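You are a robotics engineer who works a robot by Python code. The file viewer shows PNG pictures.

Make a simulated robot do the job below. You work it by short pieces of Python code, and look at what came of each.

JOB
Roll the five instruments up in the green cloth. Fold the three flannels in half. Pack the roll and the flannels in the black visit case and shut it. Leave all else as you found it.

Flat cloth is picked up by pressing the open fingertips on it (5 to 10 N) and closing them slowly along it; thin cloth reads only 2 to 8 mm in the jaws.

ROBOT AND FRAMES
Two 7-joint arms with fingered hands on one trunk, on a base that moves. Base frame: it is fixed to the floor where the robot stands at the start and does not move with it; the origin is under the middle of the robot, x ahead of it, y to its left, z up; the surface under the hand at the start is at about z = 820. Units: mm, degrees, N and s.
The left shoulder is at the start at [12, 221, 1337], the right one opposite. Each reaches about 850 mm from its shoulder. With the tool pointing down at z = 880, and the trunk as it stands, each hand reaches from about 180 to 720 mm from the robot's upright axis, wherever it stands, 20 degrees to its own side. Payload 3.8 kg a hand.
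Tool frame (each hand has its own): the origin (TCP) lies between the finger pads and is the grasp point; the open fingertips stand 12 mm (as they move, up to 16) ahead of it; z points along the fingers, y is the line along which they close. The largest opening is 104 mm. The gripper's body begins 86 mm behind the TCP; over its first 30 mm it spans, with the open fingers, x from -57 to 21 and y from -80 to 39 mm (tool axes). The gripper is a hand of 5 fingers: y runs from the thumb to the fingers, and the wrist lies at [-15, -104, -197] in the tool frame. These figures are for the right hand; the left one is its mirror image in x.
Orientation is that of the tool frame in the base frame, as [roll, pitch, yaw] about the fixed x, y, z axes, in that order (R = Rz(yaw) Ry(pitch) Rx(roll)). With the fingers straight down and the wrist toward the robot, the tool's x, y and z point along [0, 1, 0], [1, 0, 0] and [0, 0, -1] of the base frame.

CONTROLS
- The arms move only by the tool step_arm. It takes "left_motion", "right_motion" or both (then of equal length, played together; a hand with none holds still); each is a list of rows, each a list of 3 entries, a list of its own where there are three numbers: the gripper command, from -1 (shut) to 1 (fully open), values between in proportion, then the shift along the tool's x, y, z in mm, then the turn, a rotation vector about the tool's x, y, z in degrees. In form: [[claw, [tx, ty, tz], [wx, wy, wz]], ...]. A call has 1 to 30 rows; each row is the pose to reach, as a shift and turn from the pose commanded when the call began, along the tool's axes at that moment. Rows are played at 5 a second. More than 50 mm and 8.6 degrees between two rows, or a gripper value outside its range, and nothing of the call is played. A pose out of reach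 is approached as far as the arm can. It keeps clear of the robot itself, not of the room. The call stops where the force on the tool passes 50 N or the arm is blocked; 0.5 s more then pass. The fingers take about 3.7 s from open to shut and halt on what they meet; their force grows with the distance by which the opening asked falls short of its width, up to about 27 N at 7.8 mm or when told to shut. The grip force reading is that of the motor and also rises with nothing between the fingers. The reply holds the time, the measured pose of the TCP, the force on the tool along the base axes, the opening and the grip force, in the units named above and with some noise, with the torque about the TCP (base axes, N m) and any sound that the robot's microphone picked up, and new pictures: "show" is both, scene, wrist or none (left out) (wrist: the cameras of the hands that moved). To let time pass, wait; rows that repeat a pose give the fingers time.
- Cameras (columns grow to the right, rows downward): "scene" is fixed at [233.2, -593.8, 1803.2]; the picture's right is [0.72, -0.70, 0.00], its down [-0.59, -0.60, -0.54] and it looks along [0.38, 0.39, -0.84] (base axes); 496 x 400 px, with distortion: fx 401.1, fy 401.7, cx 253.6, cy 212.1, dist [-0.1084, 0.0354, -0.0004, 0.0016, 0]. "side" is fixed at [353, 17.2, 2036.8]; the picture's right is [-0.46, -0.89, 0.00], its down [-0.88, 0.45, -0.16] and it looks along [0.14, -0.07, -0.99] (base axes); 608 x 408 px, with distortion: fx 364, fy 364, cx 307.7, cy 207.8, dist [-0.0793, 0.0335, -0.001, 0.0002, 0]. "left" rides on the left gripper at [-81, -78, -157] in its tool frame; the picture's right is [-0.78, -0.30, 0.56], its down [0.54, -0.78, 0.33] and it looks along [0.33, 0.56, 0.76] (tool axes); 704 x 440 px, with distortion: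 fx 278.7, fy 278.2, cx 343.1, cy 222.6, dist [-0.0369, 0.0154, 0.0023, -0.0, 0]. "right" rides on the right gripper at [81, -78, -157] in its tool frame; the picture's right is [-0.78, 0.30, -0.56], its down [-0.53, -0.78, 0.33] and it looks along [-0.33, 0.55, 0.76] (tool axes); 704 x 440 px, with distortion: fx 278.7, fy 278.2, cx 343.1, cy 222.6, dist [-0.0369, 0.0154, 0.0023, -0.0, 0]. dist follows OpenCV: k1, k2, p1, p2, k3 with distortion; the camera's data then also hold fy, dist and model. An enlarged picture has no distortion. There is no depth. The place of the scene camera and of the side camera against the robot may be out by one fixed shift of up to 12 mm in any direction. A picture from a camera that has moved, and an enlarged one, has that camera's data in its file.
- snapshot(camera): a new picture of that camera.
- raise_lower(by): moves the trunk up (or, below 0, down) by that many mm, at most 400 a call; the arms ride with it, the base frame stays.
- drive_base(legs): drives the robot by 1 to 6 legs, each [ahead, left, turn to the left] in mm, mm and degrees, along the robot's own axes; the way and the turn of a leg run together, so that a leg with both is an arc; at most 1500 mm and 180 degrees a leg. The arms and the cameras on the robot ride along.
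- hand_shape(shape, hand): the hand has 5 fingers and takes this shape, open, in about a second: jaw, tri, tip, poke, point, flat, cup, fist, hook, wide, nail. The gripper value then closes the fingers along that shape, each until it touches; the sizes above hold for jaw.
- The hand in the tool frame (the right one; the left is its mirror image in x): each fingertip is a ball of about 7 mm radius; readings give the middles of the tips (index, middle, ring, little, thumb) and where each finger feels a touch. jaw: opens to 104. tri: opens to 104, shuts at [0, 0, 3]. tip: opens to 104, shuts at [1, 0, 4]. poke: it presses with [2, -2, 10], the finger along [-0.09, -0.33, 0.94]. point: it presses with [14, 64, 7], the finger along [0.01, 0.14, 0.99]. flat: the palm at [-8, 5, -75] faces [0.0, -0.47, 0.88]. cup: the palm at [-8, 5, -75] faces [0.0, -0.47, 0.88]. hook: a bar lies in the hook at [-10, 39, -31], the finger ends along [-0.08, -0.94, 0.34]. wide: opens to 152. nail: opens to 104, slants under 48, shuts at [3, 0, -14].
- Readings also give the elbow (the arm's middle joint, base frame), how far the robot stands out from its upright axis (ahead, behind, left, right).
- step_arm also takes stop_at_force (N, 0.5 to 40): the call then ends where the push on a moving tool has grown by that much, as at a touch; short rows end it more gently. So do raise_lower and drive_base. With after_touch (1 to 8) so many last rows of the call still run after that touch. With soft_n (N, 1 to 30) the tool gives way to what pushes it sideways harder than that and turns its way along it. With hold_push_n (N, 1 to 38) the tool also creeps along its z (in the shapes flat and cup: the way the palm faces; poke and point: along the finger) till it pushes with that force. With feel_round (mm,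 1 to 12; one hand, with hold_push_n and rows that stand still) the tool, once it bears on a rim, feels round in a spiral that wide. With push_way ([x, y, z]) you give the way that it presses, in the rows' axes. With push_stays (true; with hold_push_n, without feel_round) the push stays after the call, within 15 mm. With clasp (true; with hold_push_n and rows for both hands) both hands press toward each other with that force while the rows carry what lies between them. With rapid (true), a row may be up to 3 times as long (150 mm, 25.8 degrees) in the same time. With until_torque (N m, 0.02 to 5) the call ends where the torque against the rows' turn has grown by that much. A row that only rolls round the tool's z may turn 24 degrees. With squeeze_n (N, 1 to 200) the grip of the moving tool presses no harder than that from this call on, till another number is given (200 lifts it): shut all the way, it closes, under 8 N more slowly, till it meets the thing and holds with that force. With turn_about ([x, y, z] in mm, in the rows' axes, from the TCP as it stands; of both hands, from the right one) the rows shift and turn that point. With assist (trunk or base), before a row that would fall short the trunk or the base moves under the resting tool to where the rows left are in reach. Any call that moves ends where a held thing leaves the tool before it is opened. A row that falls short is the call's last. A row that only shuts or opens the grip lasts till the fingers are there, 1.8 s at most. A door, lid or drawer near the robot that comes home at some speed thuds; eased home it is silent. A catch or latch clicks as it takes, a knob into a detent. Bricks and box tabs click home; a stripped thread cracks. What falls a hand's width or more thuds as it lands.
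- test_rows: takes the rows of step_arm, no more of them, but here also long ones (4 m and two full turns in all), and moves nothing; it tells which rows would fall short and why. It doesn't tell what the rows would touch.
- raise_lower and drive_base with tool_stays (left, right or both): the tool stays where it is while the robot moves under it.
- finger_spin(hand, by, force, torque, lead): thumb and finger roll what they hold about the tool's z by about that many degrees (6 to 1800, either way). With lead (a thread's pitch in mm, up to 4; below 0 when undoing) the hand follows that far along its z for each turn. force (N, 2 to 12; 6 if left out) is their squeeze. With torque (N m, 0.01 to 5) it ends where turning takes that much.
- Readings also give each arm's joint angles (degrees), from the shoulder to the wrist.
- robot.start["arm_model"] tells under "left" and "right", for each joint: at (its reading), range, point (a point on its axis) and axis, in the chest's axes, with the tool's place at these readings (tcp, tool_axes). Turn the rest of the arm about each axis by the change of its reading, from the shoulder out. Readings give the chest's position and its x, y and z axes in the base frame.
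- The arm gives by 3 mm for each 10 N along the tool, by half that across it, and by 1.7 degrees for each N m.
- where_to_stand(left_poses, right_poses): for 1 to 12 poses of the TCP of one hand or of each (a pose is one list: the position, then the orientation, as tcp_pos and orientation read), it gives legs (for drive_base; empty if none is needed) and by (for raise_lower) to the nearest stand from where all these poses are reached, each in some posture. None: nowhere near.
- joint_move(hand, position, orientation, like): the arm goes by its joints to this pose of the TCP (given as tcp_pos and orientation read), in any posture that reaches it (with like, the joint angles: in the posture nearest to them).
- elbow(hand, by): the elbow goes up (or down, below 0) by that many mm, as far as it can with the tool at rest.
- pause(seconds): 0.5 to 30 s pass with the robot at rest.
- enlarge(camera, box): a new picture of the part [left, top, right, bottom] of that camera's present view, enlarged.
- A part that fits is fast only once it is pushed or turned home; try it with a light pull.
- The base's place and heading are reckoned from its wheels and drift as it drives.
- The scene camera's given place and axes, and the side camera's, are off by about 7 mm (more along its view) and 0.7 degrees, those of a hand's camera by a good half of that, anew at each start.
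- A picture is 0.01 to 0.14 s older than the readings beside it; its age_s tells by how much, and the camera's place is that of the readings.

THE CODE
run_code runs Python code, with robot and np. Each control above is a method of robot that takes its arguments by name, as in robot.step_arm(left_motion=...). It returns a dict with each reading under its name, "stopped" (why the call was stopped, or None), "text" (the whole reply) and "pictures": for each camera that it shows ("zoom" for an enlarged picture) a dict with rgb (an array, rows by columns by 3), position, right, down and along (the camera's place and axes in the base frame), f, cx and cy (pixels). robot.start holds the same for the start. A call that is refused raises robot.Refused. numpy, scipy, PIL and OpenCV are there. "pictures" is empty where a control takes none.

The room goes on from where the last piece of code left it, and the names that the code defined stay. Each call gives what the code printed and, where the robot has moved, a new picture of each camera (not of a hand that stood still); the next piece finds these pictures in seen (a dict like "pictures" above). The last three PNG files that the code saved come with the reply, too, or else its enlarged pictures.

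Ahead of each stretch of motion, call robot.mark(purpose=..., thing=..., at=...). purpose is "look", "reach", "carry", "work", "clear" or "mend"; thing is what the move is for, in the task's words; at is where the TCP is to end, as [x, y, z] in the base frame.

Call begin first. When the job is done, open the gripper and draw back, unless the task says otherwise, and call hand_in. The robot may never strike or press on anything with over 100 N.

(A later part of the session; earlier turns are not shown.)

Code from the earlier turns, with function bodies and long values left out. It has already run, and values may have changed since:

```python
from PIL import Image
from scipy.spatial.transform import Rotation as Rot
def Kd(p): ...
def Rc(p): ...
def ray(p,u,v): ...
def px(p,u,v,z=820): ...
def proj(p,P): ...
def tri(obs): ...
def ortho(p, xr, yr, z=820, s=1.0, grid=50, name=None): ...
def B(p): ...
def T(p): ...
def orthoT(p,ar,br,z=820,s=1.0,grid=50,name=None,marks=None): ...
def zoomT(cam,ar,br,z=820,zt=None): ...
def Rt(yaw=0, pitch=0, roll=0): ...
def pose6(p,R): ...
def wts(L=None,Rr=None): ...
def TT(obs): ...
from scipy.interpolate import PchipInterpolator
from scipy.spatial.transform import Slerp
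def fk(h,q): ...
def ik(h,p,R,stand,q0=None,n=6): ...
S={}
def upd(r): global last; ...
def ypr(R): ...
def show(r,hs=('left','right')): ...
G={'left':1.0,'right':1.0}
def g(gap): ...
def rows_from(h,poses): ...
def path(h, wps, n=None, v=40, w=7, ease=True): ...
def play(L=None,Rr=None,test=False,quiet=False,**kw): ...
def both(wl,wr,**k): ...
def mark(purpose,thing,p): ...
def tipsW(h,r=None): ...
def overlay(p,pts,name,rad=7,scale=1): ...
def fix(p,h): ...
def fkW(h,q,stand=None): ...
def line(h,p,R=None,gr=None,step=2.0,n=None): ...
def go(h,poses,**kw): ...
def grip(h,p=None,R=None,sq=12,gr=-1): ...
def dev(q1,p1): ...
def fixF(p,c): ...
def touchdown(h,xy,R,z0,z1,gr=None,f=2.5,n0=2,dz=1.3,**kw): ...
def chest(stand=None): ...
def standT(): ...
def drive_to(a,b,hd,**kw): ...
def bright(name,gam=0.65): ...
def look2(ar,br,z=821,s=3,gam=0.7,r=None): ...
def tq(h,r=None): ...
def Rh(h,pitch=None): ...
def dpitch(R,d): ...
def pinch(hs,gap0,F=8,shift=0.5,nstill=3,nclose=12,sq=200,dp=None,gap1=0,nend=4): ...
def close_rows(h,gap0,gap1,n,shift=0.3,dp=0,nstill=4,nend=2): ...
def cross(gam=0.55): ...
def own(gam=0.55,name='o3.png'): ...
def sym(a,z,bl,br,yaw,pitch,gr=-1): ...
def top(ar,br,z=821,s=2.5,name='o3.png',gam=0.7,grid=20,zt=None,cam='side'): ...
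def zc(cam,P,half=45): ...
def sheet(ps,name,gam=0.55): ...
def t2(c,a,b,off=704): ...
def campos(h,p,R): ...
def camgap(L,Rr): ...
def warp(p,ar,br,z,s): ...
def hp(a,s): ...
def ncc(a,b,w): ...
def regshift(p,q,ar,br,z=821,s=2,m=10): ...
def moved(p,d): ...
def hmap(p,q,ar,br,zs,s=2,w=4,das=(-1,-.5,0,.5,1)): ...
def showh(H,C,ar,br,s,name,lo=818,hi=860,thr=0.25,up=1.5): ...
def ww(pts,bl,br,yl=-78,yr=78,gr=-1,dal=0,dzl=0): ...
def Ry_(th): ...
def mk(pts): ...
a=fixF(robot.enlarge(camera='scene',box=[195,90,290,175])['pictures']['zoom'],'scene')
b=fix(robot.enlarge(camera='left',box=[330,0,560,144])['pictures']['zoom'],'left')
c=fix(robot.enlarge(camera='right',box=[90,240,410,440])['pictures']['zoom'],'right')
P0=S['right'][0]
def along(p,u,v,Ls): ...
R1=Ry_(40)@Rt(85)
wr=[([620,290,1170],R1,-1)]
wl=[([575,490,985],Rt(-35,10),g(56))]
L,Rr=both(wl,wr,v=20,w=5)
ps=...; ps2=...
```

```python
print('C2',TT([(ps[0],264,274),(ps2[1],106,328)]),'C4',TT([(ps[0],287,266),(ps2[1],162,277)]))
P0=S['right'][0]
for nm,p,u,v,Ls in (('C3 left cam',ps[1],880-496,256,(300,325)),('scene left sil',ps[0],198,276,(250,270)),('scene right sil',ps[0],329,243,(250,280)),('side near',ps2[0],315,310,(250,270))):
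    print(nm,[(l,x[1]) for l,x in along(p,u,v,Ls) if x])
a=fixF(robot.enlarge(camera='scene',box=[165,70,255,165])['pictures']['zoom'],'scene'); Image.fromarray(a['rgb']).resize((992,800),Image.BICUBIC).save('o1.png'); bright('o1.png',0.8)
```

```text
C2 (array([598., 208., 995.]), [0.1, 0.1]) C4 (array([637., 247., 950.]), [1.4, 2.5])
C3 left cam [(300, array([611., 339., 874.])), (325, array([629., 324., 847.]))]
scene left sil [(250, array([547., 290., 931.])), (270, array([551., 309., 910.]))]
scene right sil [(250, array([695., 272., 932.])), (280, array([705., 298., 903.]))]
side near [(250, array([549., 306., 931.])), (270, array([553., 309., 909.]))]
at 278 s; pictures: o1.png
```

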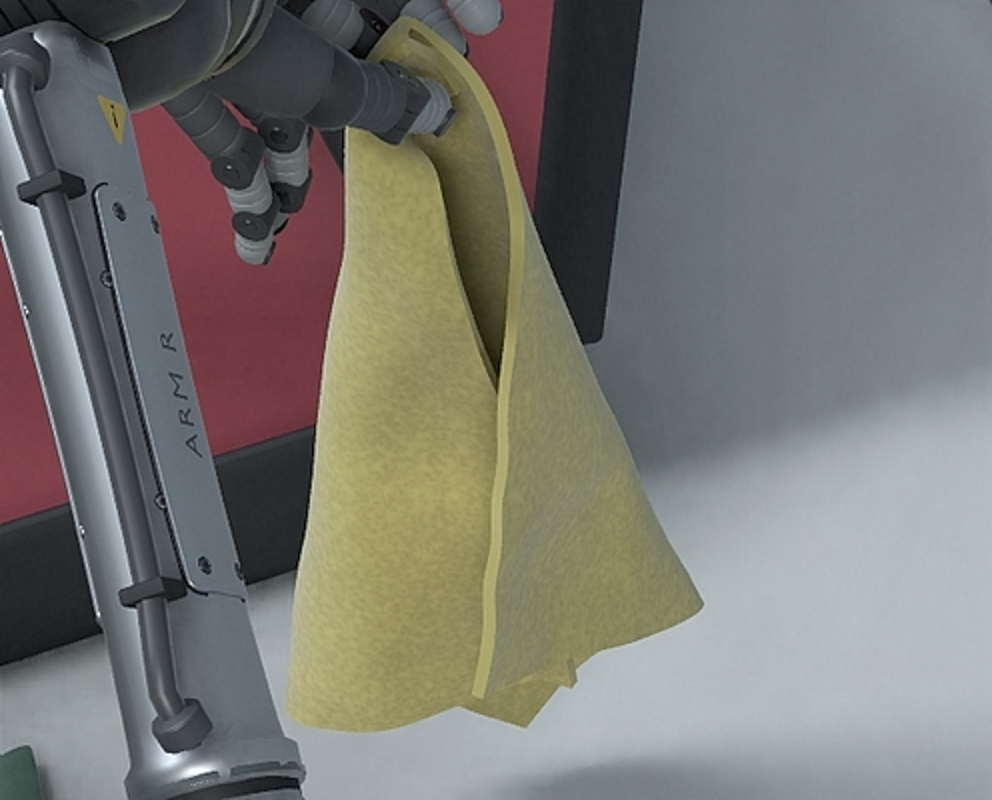

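```python
wr=[([700,320,1172],Ry_(40)@Rt(85),-1),([762,335,1150],Ry_(42)@Rt(80),-1),([740,328,1105],Ry_(40)@Rt(80),-1),([640,300,1000],Ry_(30)@Rt(80),-1),([540,262,915],Ry_(15)@Rt(80),-1)]
rows=path('right',wr,v=22)
print(len(rows),camgap([(*S['left'],0)],rows).min())
if go('right',rows,test=True):
    mark('work','yellow flannel',[540,262,915])
    r=go('right',rows)
    top((480,900),(60,450),z=825,s=2,name='o1.png',gam=0.8,zt=920)
    ps=[zc('scene',[670,260,860],190),zc('left',[670,260,860],190)]; sheet(ps,'o2.png',0.75)
```

```text
26 244.0
TEST 26 every row is in reach
t 283.9 stopped None
  right [540.4 260.7 914.8] ypr [ 80.5   2.2 -15.2] F [-0.7  0.6  1.4] gap 9.9 gf 9.8 elb [ 351. -140. 1057.] q [ 49.  38. -64. 119.  51. -60. -14.]
  | right joints allow a turn about the tool's z of: [130.0, -190.0]
o2.png x offsets [  0 496]
at 284 s; pictures: scene, right, side, o1.png, o2.png
```

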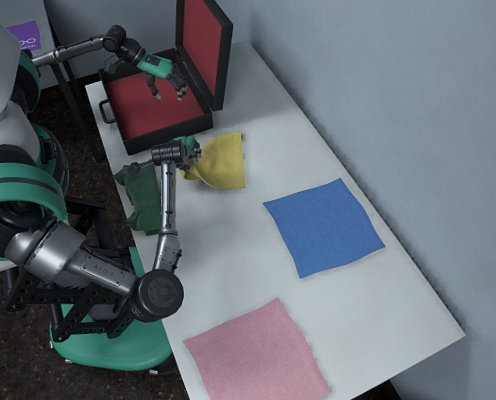

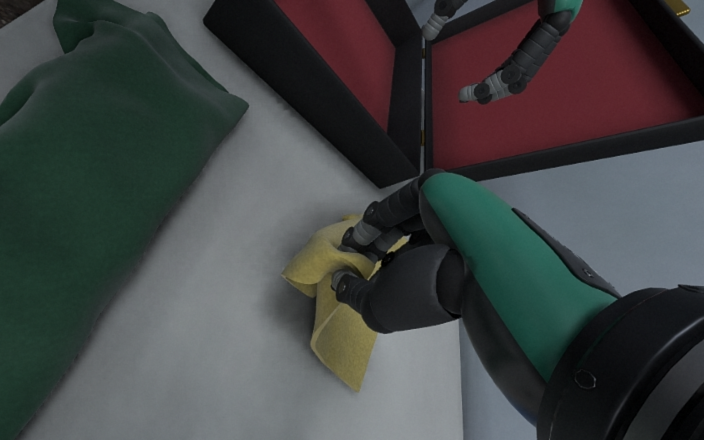

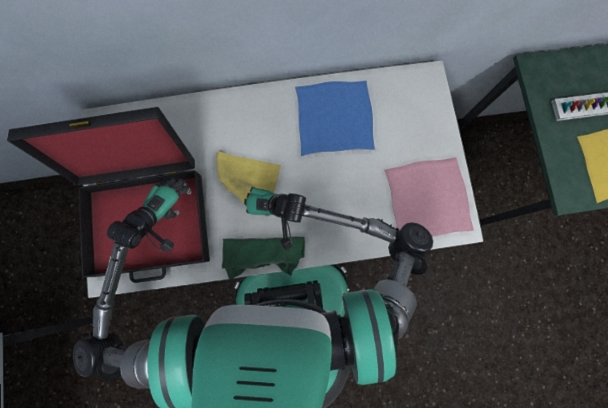

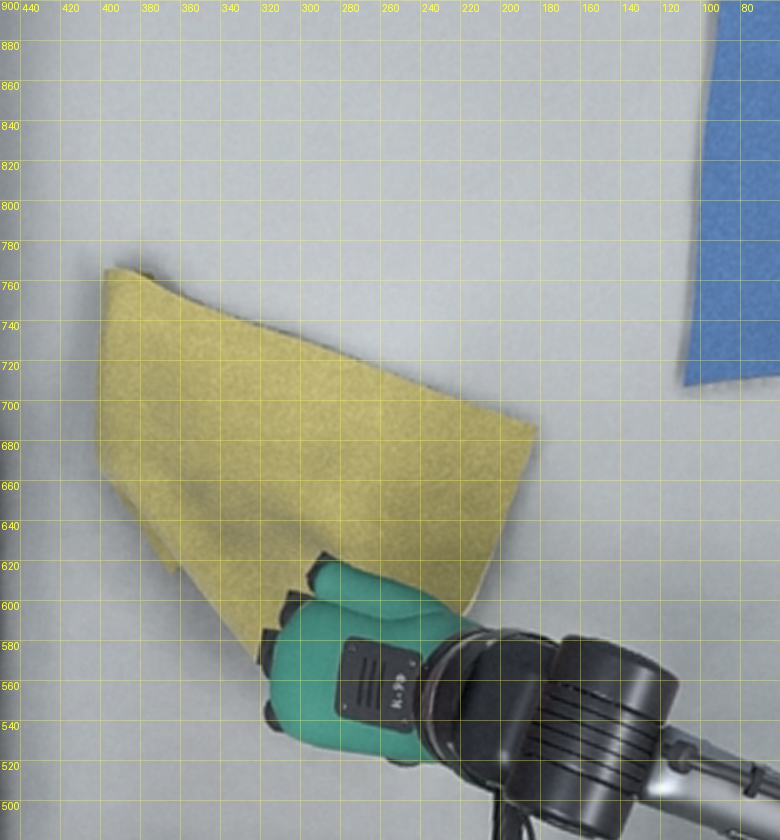

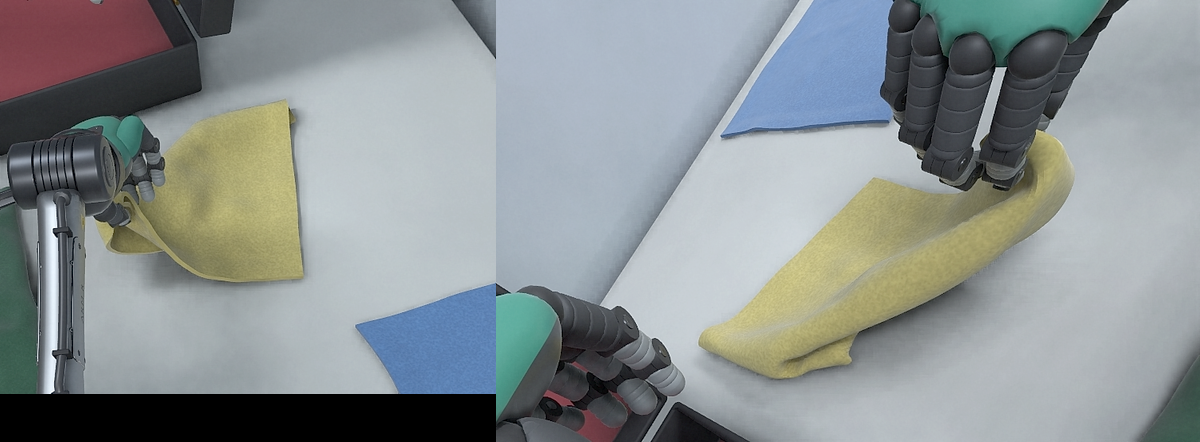

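```python
wr=[([535,200,905],Ry_(10)@Rt(65),-1),([535,105,885],Rt(45),-1)]
rows=path('right',wr,v=16)
if go('right',rows,test=True):
    mark('work','yellow flannel',[535,105,885])
    r=go('right',rows)
    top((440,860),(20,450),z=825,s=2,name='o1.png',gam=0.8,zt=920)
    ps=[zc('scene',[640,240,850],190),zc('left',[640,240,850],170)]; sheet(ps,'o2.png',0.75)
```

```text
TEST 13 every row is in reach
t 287.0 stopped None
  right [535.9 105.1 885.2] ypr [44.9 -0.   0.3] F [-0.5  0.5  0.4] gap 9.9 gf 10.3 elb [ 260. -231. 1098.] q [ 34.  63. -52. 126.  54. -53.  12.]
  | right joints allow a turn about the tool's z of: [90.0, -190.0]
o2.png x offsets [  0 496]
at 287 s; pictures: scene, right, side, o1.png, o2.png
```

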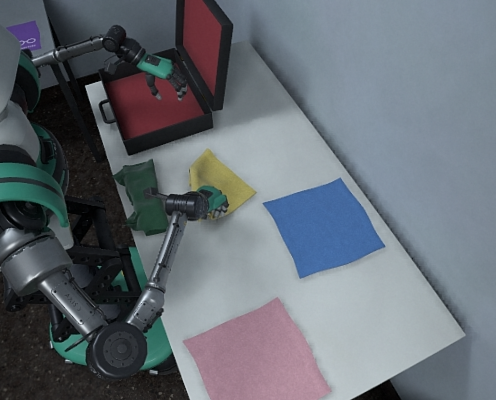

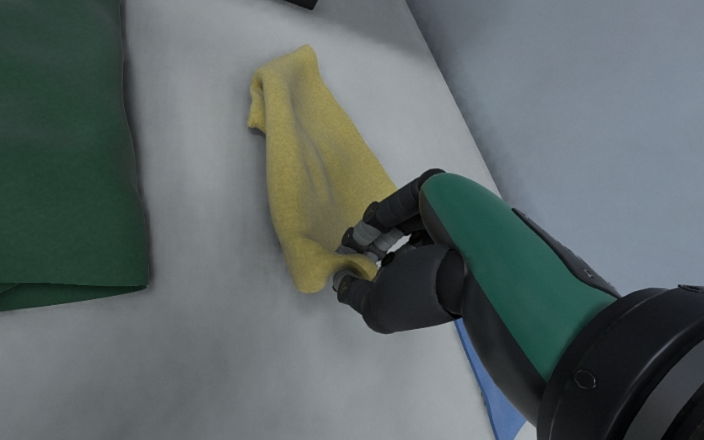

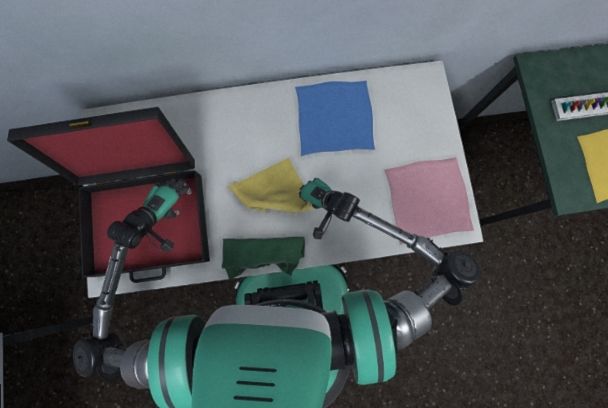

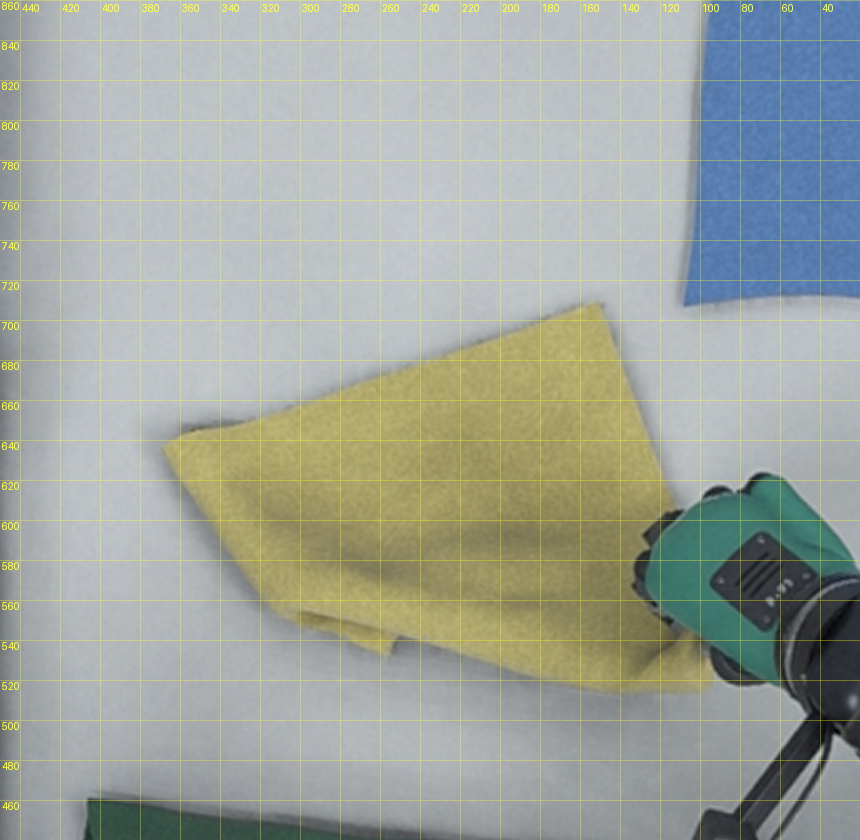

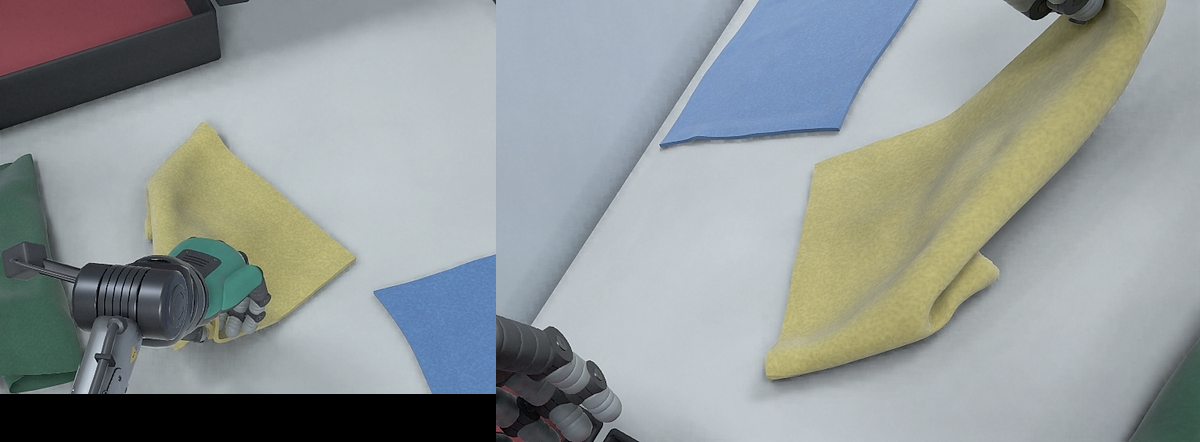

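```python
RL=Rt(-73,-1.7)
wl=[([640,330,945],Rt(-55,3),g(56)),([686,178,878],RL,g(56))]
wr=[([538,95,868],Rt(65),-1)]
L,Rr=both(wl,wr,v=32)
print(len(L),camgap(L,Rr).min(),ik('left',[686,172,833],RL,None,q0=last['left_joint angles'],n=1))
if play(L,Rr,test=True):
    mark('reach','yellow flannel, second corner',[686,178,878])
    r=play(L,Rr)
    look2((620,760),(80,260),z=824,s=4,gam=0.8)
```

```text
14 228.0 (np.float64(0.0), array([ 62.,   9., -68.,  58.,  75., -56., -36.]), array([ 419.,  478., 1075.]))
TEST 14 every row is in reach
t 290.5 stopped None
  left [683.9 176.6 879.1] ypr [-73.2  -1.5  -0.1] F [ 1.5 -0.4  1.2] gap 56.4 gf 0.1 elb [ 405.  470. 1052.] q [ 55.   6. -49.  65.  60. -69. -36.]
  right [537.3  94.1 868.3] ypr [65.2 -0.1  0. ] F [-0.9  0.4  1.2] gap 9.9 gf 9.7 elb [ 267. -229. 1100.] q [ 37.  62. -53. 117.  75. -52. -23.]
  | left joints allow a turn about the tool's z of: [30.0, -120.0]
  | right joints allow a turn about the tool's z of: [110.0, -170.0]
at 291 s; pictures: scene, right, left, side, o1.png, o2.png
```

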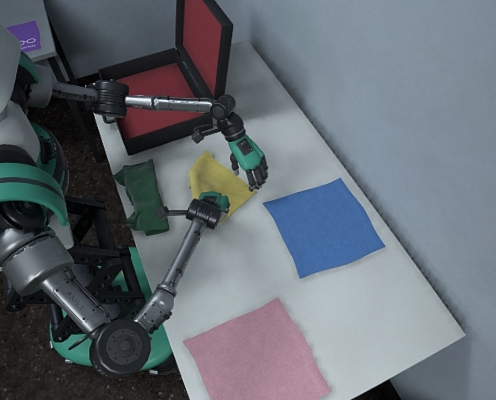

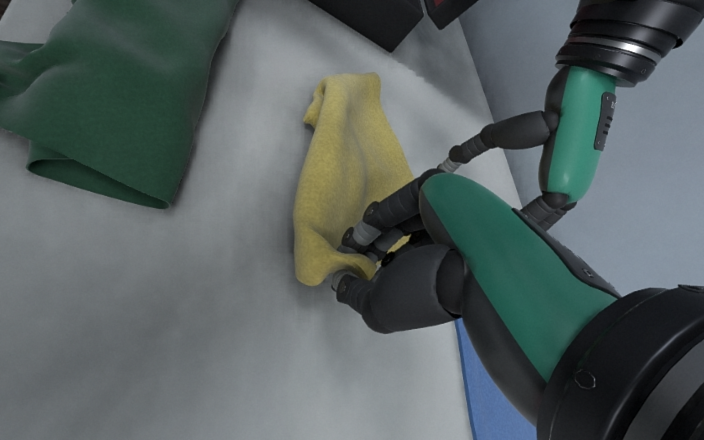

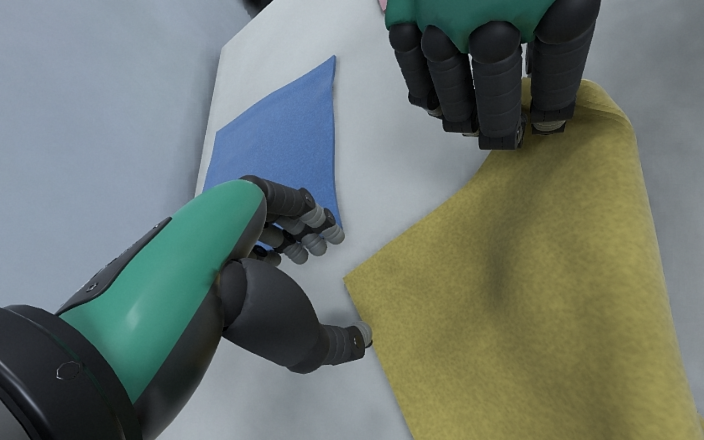

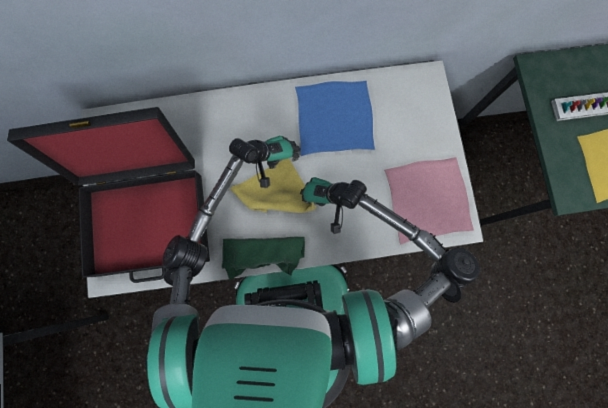

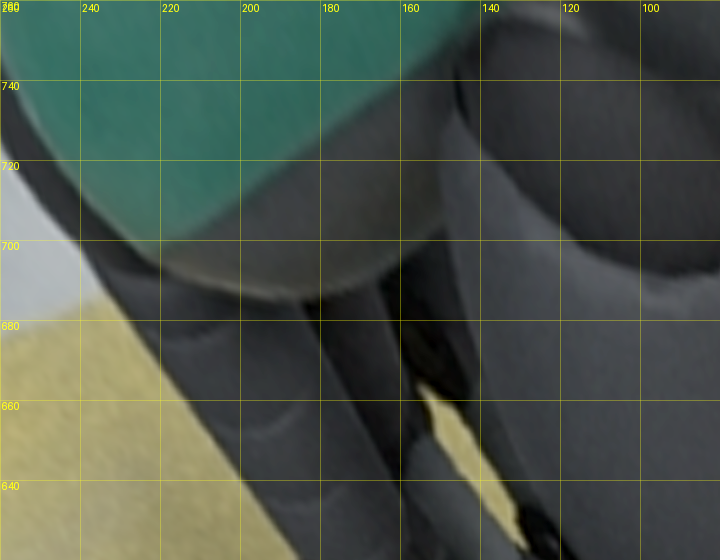

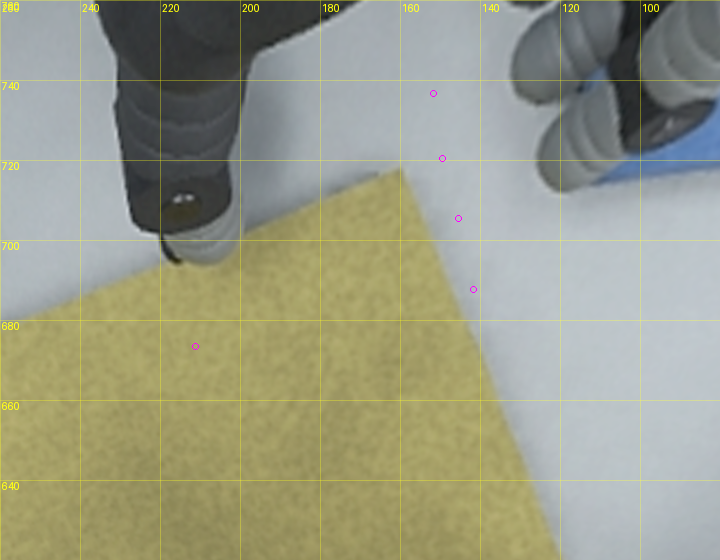

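```python
R=Rt(-68,-1.7); p=np.array([682,173.5,833.5])
mark('reach','yellow flannel, second corner',p)
t0=tq('left')
rows=path('left',[(p+[0,0,14],R,g(56)),(p,R,g(56))],v=12)
r=go('left',rows)
r=go('left',[(S['left'][0],R,g(56))]*5,hold_push_n=6.5)
print(r['left_fingertips'],tq('left')-t0)
own(0.8)
```

```text
t 292.2 stopped None
  left [682.6 174.1 833.8] ypr [-68.   -1.9   0.1] F [ 1.4 -0.4  1.4] gap 56.4 gf 0.0 elb [ 394.  466. 1037.] q [ 51.   5. -50.  63.  55. -63. -32.]
  | left joints allow a turn about the tool's z of: [30.0, -110.0]
t 293.4 stopped None
  left [682.6 173.3 831.2] ypr [-68.1  -1.5  -0.1] F [ 1.2 -0.2  7.1] gap 56.1 gf 0.0 elb [ 393.  464. 1036.] q [ 51.   5. -50.  62.  56. -63. -33.]
  | left_touch: [[-10.1, 37.3, 12.0], [8.4, 33.7, 11.9], -, -, -]
  | left joints allow a turn about the tool's z of: [30.0, -110.0]
[[-6.5, 34.7, 4.1], [10.8, 35.2, 3.7], [27.1, 36.6, -0.1], [43.3, 38.9, -11.8], [0.6, -37.0, 2.6]] [0.104 0.019 0.   ]
at 293 s; pictures: scene, left, side, o3.png
```

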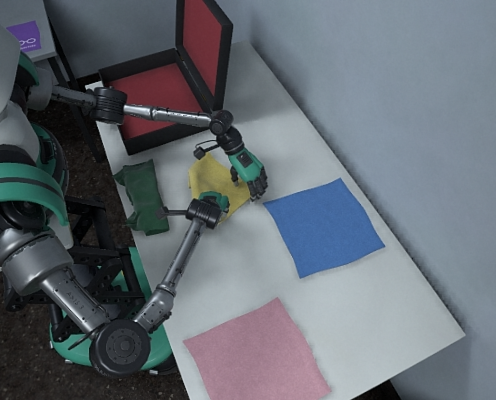

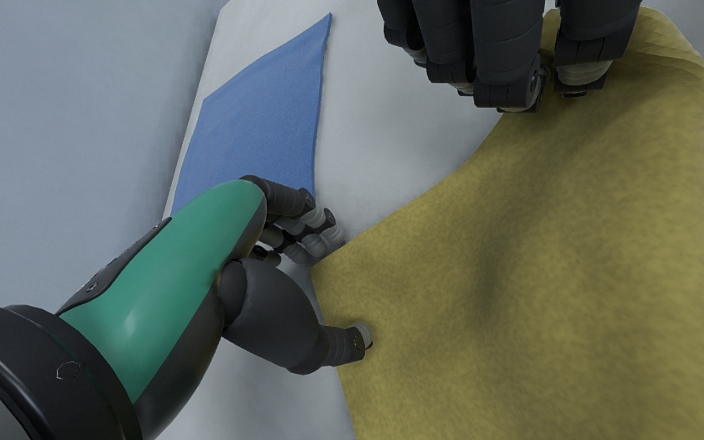

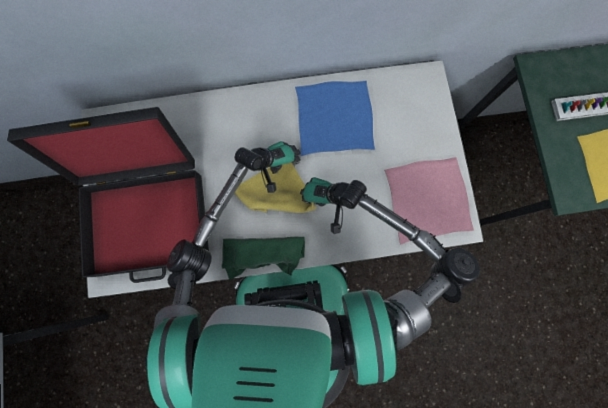

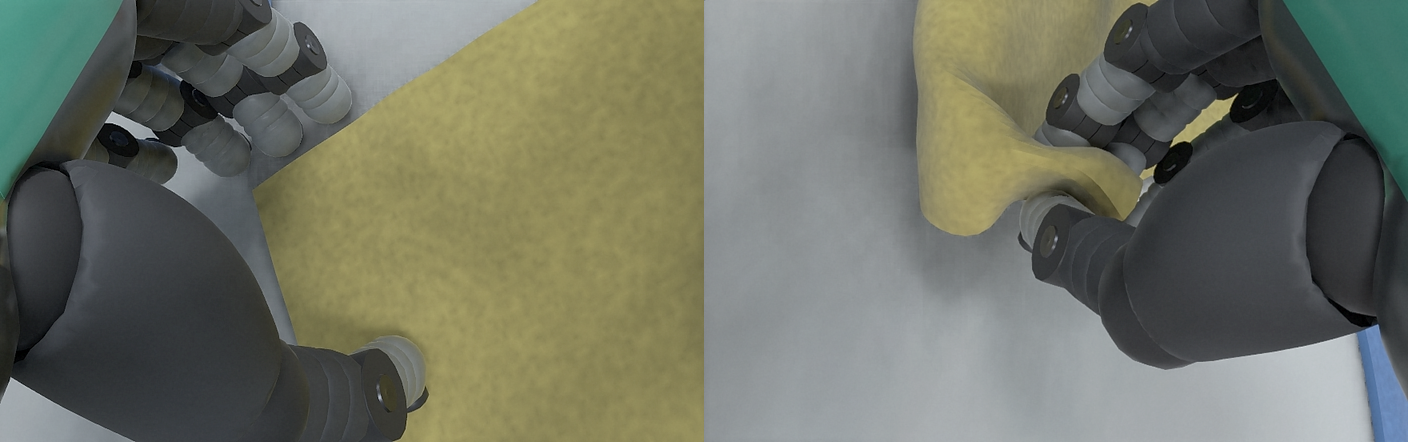

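```python
rows=close_rows('left',56,22,11,shift=-0.3,dp=-0.5,nstill=1,nend=1)
r=go('left',rows,hold_push_n=6.5,squeeze_n=10)
print(r['left_fingertips'],tq('left')-t0)
own(0.8)
```

```text
t 297.3 stopped None
  left [678.5 180.9 830.8] ypr [-68.2  -1.6  -0.1] F [ 1.9 -1.6  8.1] gap 16.5 gf 1.3 elb [ 390.  473. 1033.] q [ 50.   7. -50.  64.  56. -63. -33.]
  | left_touch: [[-9.5, 14.7, 11.6], -, -, -, -]
  | left joints allow a turn about the tool's z of: [30.0, -110.0]
[[-5.7, 14.2, 4.6], [11.4, 15.7, 2.9], [28.0, 11.9, 0.6], [42.9, 13.9, -12.0], [-1.0, -9.5, 0.6]] [-0.002 -0.066 -0.008]
at 297 s; pictures: scene, left, side, o3.png
```

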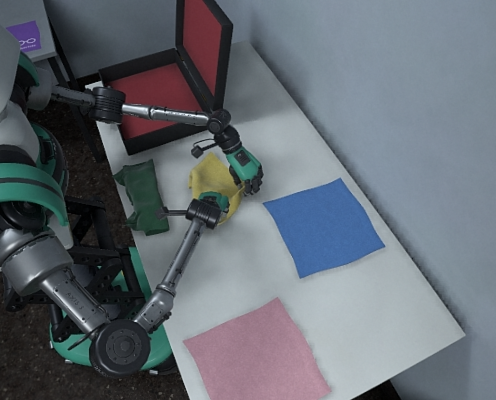

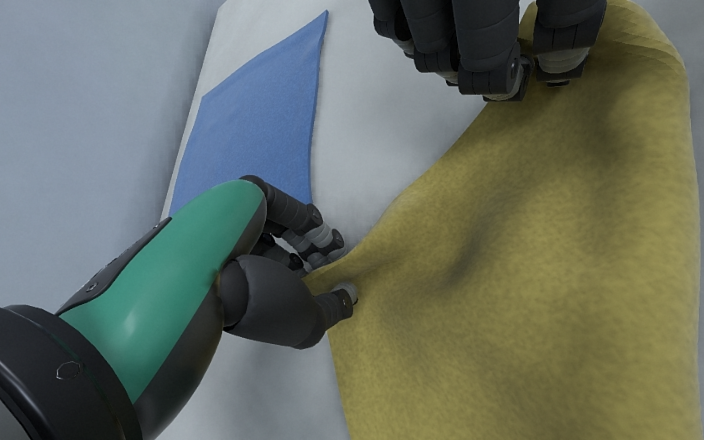

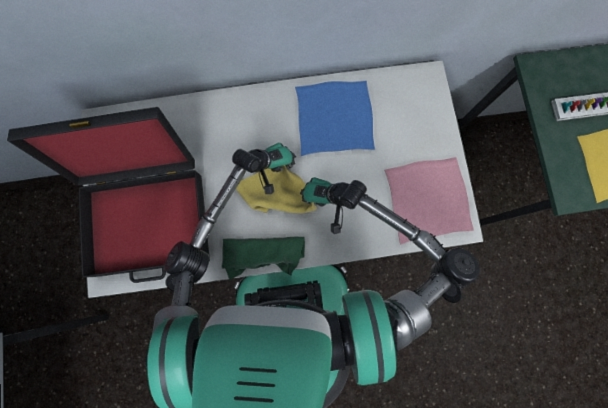

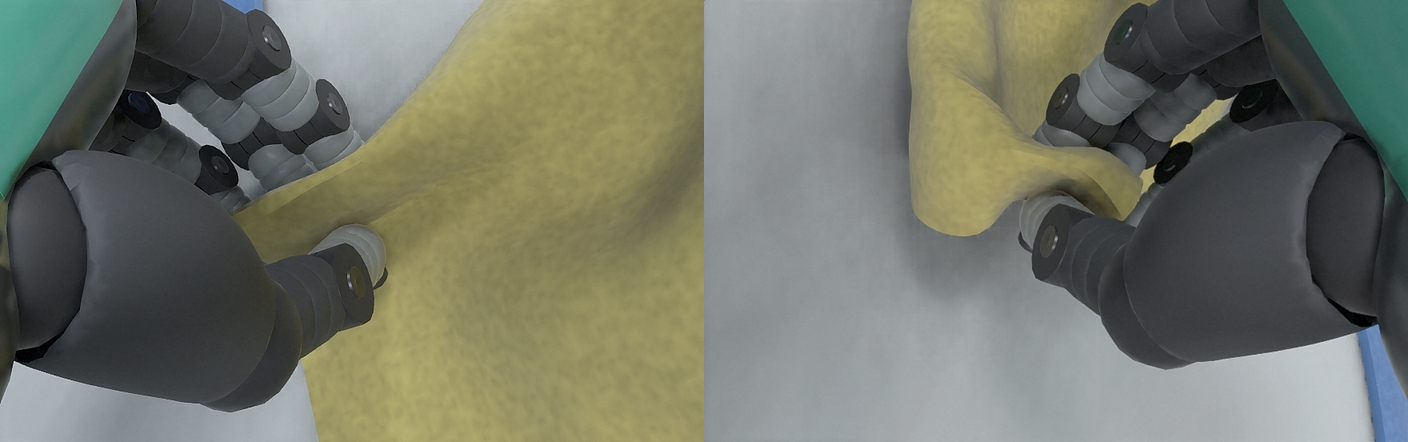

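```python
p,R=S['left']; R=Rt(-68,-1)
r=go('left',[(p+[0,0,0.5],R,g(13)),(p+[0,0,1.5],R,g(8)),(p+[0,0,2],R,g(3)),(p+[0,0,2],R,-1)],squeeze_n=10)
for k in range(3):
    if last['left_finger_force']>7: break
    upd(robot.pause(seconds=0.5))
print(last['left_finger_gap'],last['left_finger_force'],last['left_fingertips'])
wl=[([680,195,860],Rt(-64),-1),([680,235,915],Rt(-50,6),-1),([660,308,1015],Rt(-25,18),-1),([640,330,1100],Rt(-12,30),-1)]
wr=[([542,90,880],Rt(66),-1),([562,92,920],Ry_(6)@Rt(70),-1),([615,122,1015],Ry_(18)@Rt(80),-1),([640,137,1100],Ry_(30)@Rt(85),-1)]
def sync(wl,wr,v=22,w=6):
    # both hands on one clock, waypoint for waypoint
    W={'left':wl,'right':wr}; D={}
    for h in W:
        D[h]=([S[h][0]]+[np.array(x[0],float) for x in W[h]],[S[h][1]]+[x[1] for x in W[h]],[G[h]]+[x[2] for x in W[h]])
    c=[0]
    for i in range(1,len(wl)+1):
        c.append(c[-1]+max([max(np.linalg.norm(D[h][0][i]-D[h][0][i-1])/v,np.degrees(Rot.from_matrix(D[h][1][i-1].T@D[h][1][i]).magnitude())/w,0.3) for h in W]))
    c=np.array(c); N=int(np.ceil(c[-1]*1.05))+2; wt=np.ones(N)
    if N>=4: wt[0]=wt[-1]=0.35; wt[1]=wt[-2]=0.8
    s=np.minimum(np.cumsum(wt)/wt.sum()*c[-1],c[-1]); out=[]
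    for h in ('left','right'):
        f=PchipInterpolator(c,np.array(D[h][0])); sl=Slerp(c,Rot.from_matrix(np.array(D[h][1])))
        out.append([(f(x),sl(x).as_matrix(),float(np.interp(x,c,D[h][2]))) for x in s])
    return out
def dist(L,Rr): return np.round([np.linalg.norm(l[0]-r[0]) for l,r in zip(L,Rr)])
L,Rr=sync(wl,wr,v=20)
print(dist(L,Rr),camgap(L,Rr).min())
if last['left_finger_force']>7 and play(L,Rr,test=True):
    mark('work','yellow flannel',[640,137,1100])
    r=play(L,Rr)
    ps=[zc('scene',[640,235,990],190),zc('side',[640,235,990],170)]; sheet(ps,'o2.png',0.75)
```

```text
t 298.7 stopped None
  left [677.9 183.4 830.6] ypr [-68.1  -1.7  -0.1] F [1.2 0.1 4.7] gap 12.5 gf 9.7 elb [ 390.  475. 1032.] q [ 50.   7. -50.  65.  56. -63. -33.]
  | left joints allow a turn about the tool's z of: [40.0, -110.0]
12.5 9.7 [[-6.1, 11.9, 2.8], [11.0, 12.6, 2.7], [27.8, 9.0, 1.5], [43.5, 11.7, -11.3], [-1.2, -6.3, 0.9]]
[172. 174. 175. 177. 181. 184. 187. 189. 190. 190. 191. 191. 191. 192.
 192. 193. 193. 193. 193.] 215.0
TEST 19 every row is in reach
t 302.9 stopped None
  left [ 638.1  330.9 1097.5] ypr [-11.4  30.4  -0.6] F [-0.6 -4.4 -0.3] gap 11.9 gf 10.3 elb [ 310.  589. 1001.] q [ 32.  29. -28. 134.  11. -80.  34.]
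  right [ 639.4  138.7 1100.3] ypr [ 85.8   2.4 -29.8] F [-1.5  5.   1.6] gap 10.4 gf 9.5 elb [ 351. -194. 1138.] q [ 64.  51. -46. 115.  79. -67. -40.]
  | left joints allow a turn about the tool's z of: [230.0, -80.0]
  | right joints allow a turn about the tool's z of: [120.0, -160.0]
o2.png x offsets [  0 496]
at 304 s; pictures: scene, right, left, side, o2.png
```

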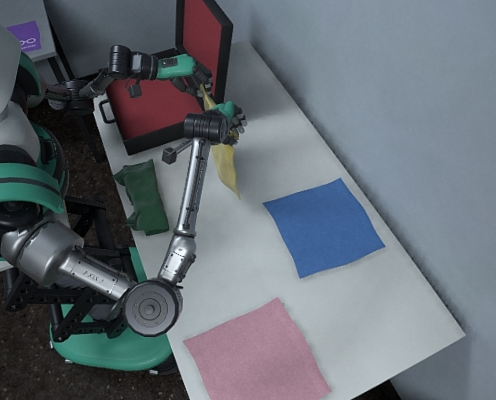

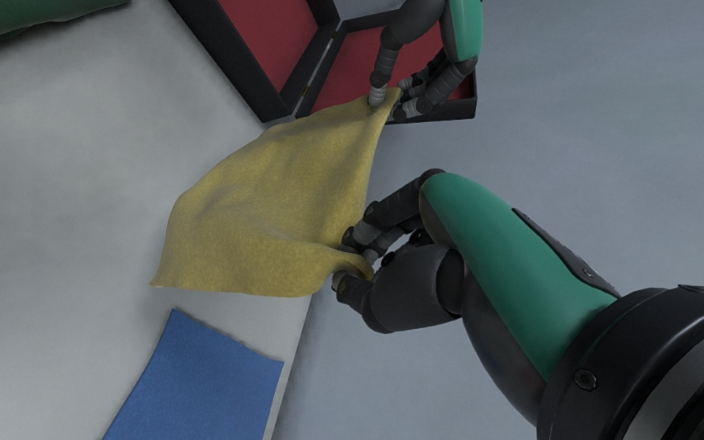

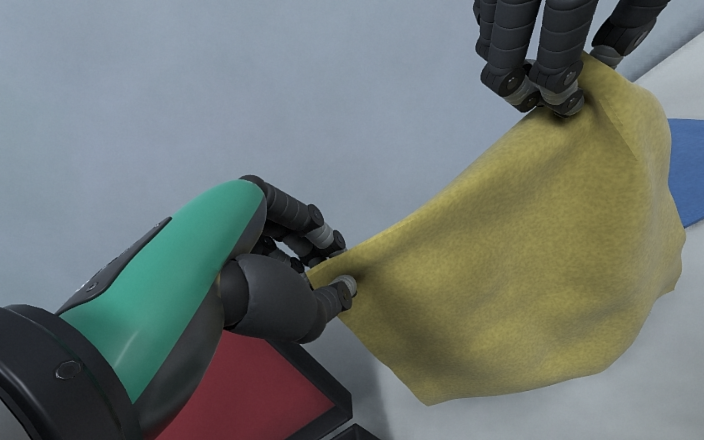

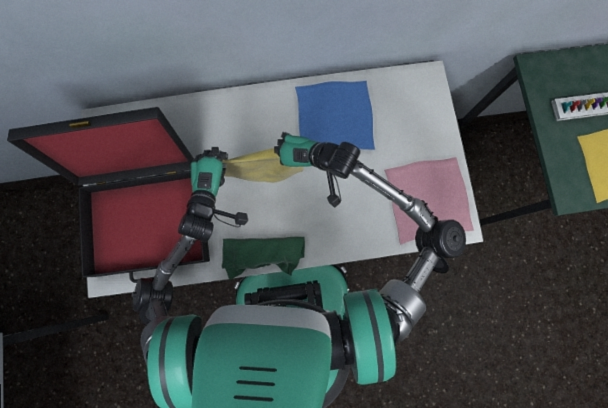

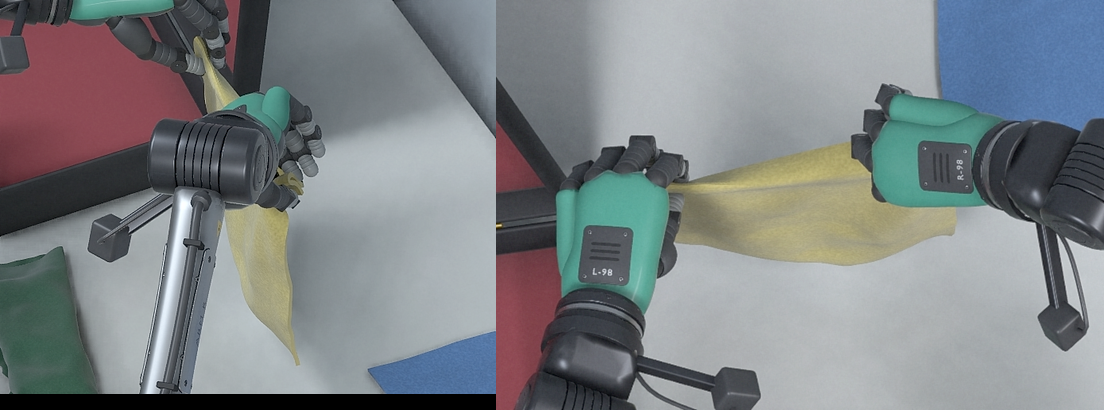

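```python
pr=fix(seen['right'],'right'); pl=fix(seen['left'],'left')
print('C4',TT([(pr,151,285),(pl,675,290),(ps[0],297,364)]))
def hw(pts,bl,br,yl=-12,yr=85): return [([a,bl,z],Rt(yl,th),-1) for a,z,th in pts],[([a,br,z],Ry_(th)@Rt(yr),-1) for a,z,th in pts]
pts=[(690,1095,30),(715,1068,30),(690,1035,27),(630,985,20),(570,945,14)]
wl,wr=hw(pts,362,177)
L,Rr=sync(wl,wr,v=16)
print(dist(L,Rr),camgap(L,Rr).min())
if play(L,Rr,test=True):
    mark('work','yellow flannel',[570,177,945])
    r=play(L,Rr)
    top((500,760),(80,450),z=824,s=2.5,name='o1.png',gam=0.8,zt=920)
    ps=[zc('scene',[620,270,870],170)]; sheet(ps,'o2.png',0.75)
```

```text
C4 (array([640., 119., 871.]), [5.6, 5.4, 7.6])
[191. 189. 187. 186. 185. 185. 185. 185. 185. 185. 185. 185. 185. 185.
 185. 185. 185. 185. 185. 185. 185. 185.] 200.0
TEST 22 every row is in reach
t 310.6 stopped None
  left [570.7 363.2 945.3] ypr [-12.1  14.3   0.4] F [-0.4 -2.   0. ] gap 11.8 gf 9.7 elb [217. 630. 988.] q [ 10.  38. -27. 136.  11. -74.  35.]
  right [570.8 176.3 944.1] ypr [ 85.1   1.2 -14.2] F [-1.2  2.1  1.3] gap 10.1 gf 9.5 elb [ 330. -188. 1090.] q [ 50.  49. -56. 117.  73. -61. -34.]
  | left joints allow a turn about the tool's z of: [240.0, -80.0]
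  | right joints allow a turn about the tool's z of: [150.0, -170.0]
o2.png x offsets [0]
at 311 s; pictures: scene, right, left, side, o1.png, o2.png
```

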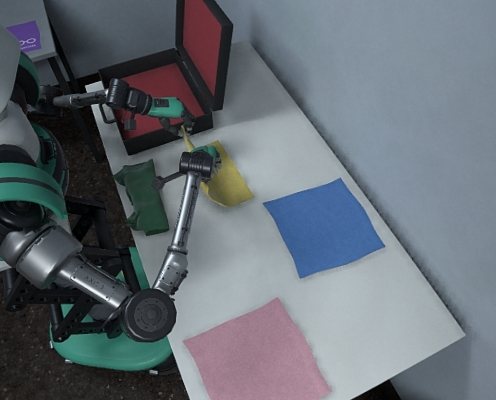

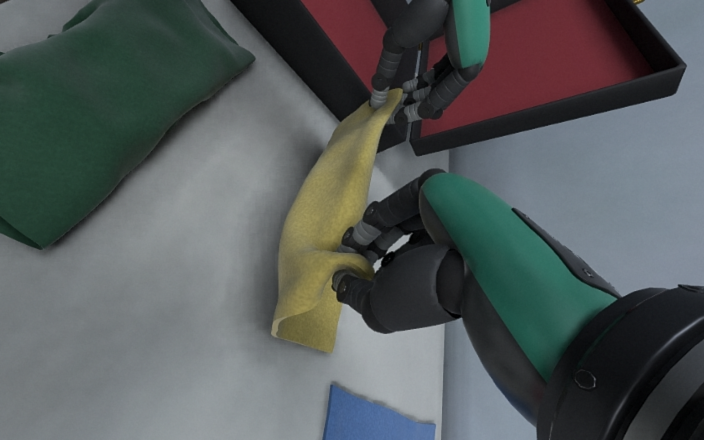

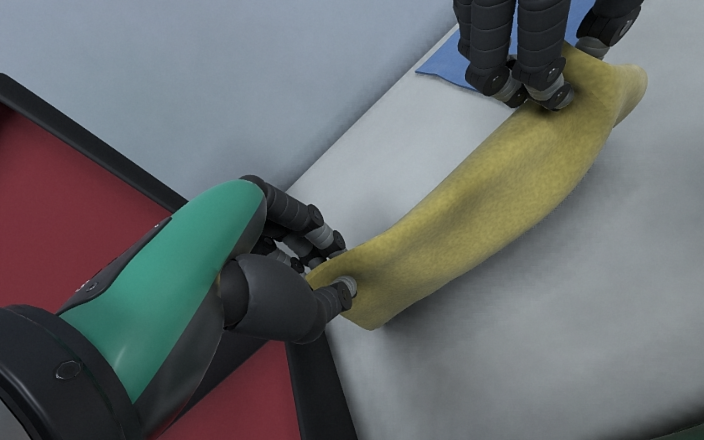

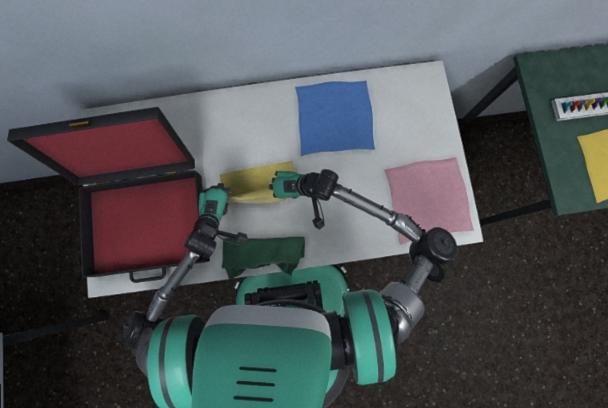

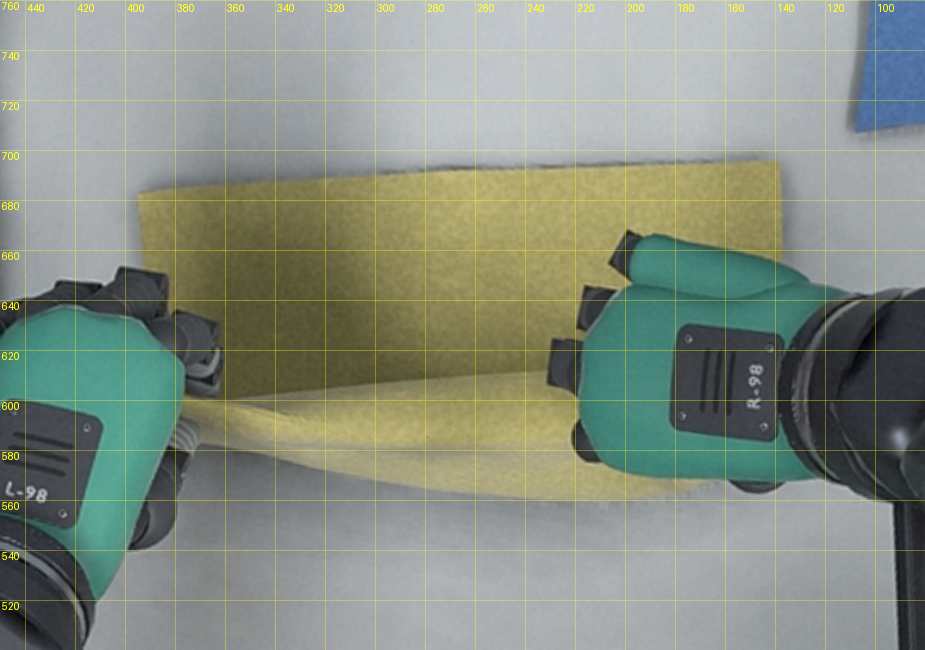

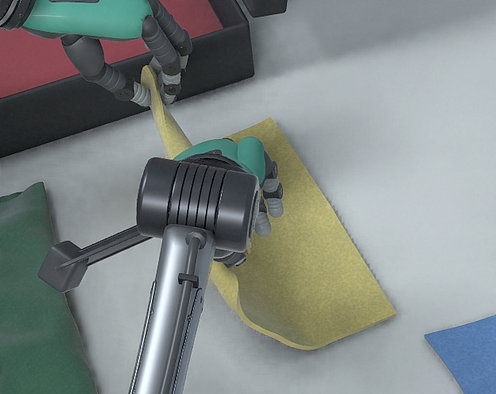

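```python
pr=fix(seen['right'],'right'); print('C4 right cam',T(px(pr,332,351,821)).round(1))
wl=[([600,366,925],Rt(-10,8),-1),([640,369,885],Rt(-6,-2),-1),([660,370,852],Rt(-4,-8),-1)]
wr=[([606,180,925],Ry_(8)@Rt(85),-1),([652,183,885],Ry_(0)@Rt(85),-1),([674,184,852],Ry_(-4)@Rt(85),-1)]
L,Rr=sync(wl,wr,v=12)
print(dist(L,Rr),camgap(L,Rr).min())
if play(L,Rr,test=True):
    mark('work','yellow flannel',[674,184,852])
    r=play(L,Rr)
    look2((540,730),(110,430),z=826,s=3,gam=0.8)
    ps=[zc('scene',[640,270,840],150),zc('side',[640,270,840],150)]; sheet(ps,'o3.png',0.75)
```

```text
C4 right cam [703.1 149.2 821. ]
[187. 187. 186. 186. 186. 186. 186. 186. 186. 186. 186. 186. 186. 187.
 187.] 180.0
TEST 15 every row is in reach
t 314.2 stopped None
  left [659.2 369.5 851.7] ypr [-4.3 -8.4 -0.2] F [-0.4 -1.7 -0.5] gap 11.8 gf 10.2 elb [312. 558. 987.] q [ 31.  23. -32.  97.  20. -82.  29.]
  right [674.3 184.3 852.5] ypr [85.  -0.   4.1] F [-1.   1.6  1.6] gap 10.1 gf 10.3 elb [ 403.  -73. 1073.] q [ 58.  23. -58.  64.  87. -71. -58.]
  | left joints allow a turn about the tool's z of: [120.0, -100.0]
  | right joints allow a turn about the tool's z of: [180.0, -30.0]
o3.png x offsets [  0 496]
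at 314 s; pictures: scene, right, left, side, o1.png, o2.png, o3.png
```

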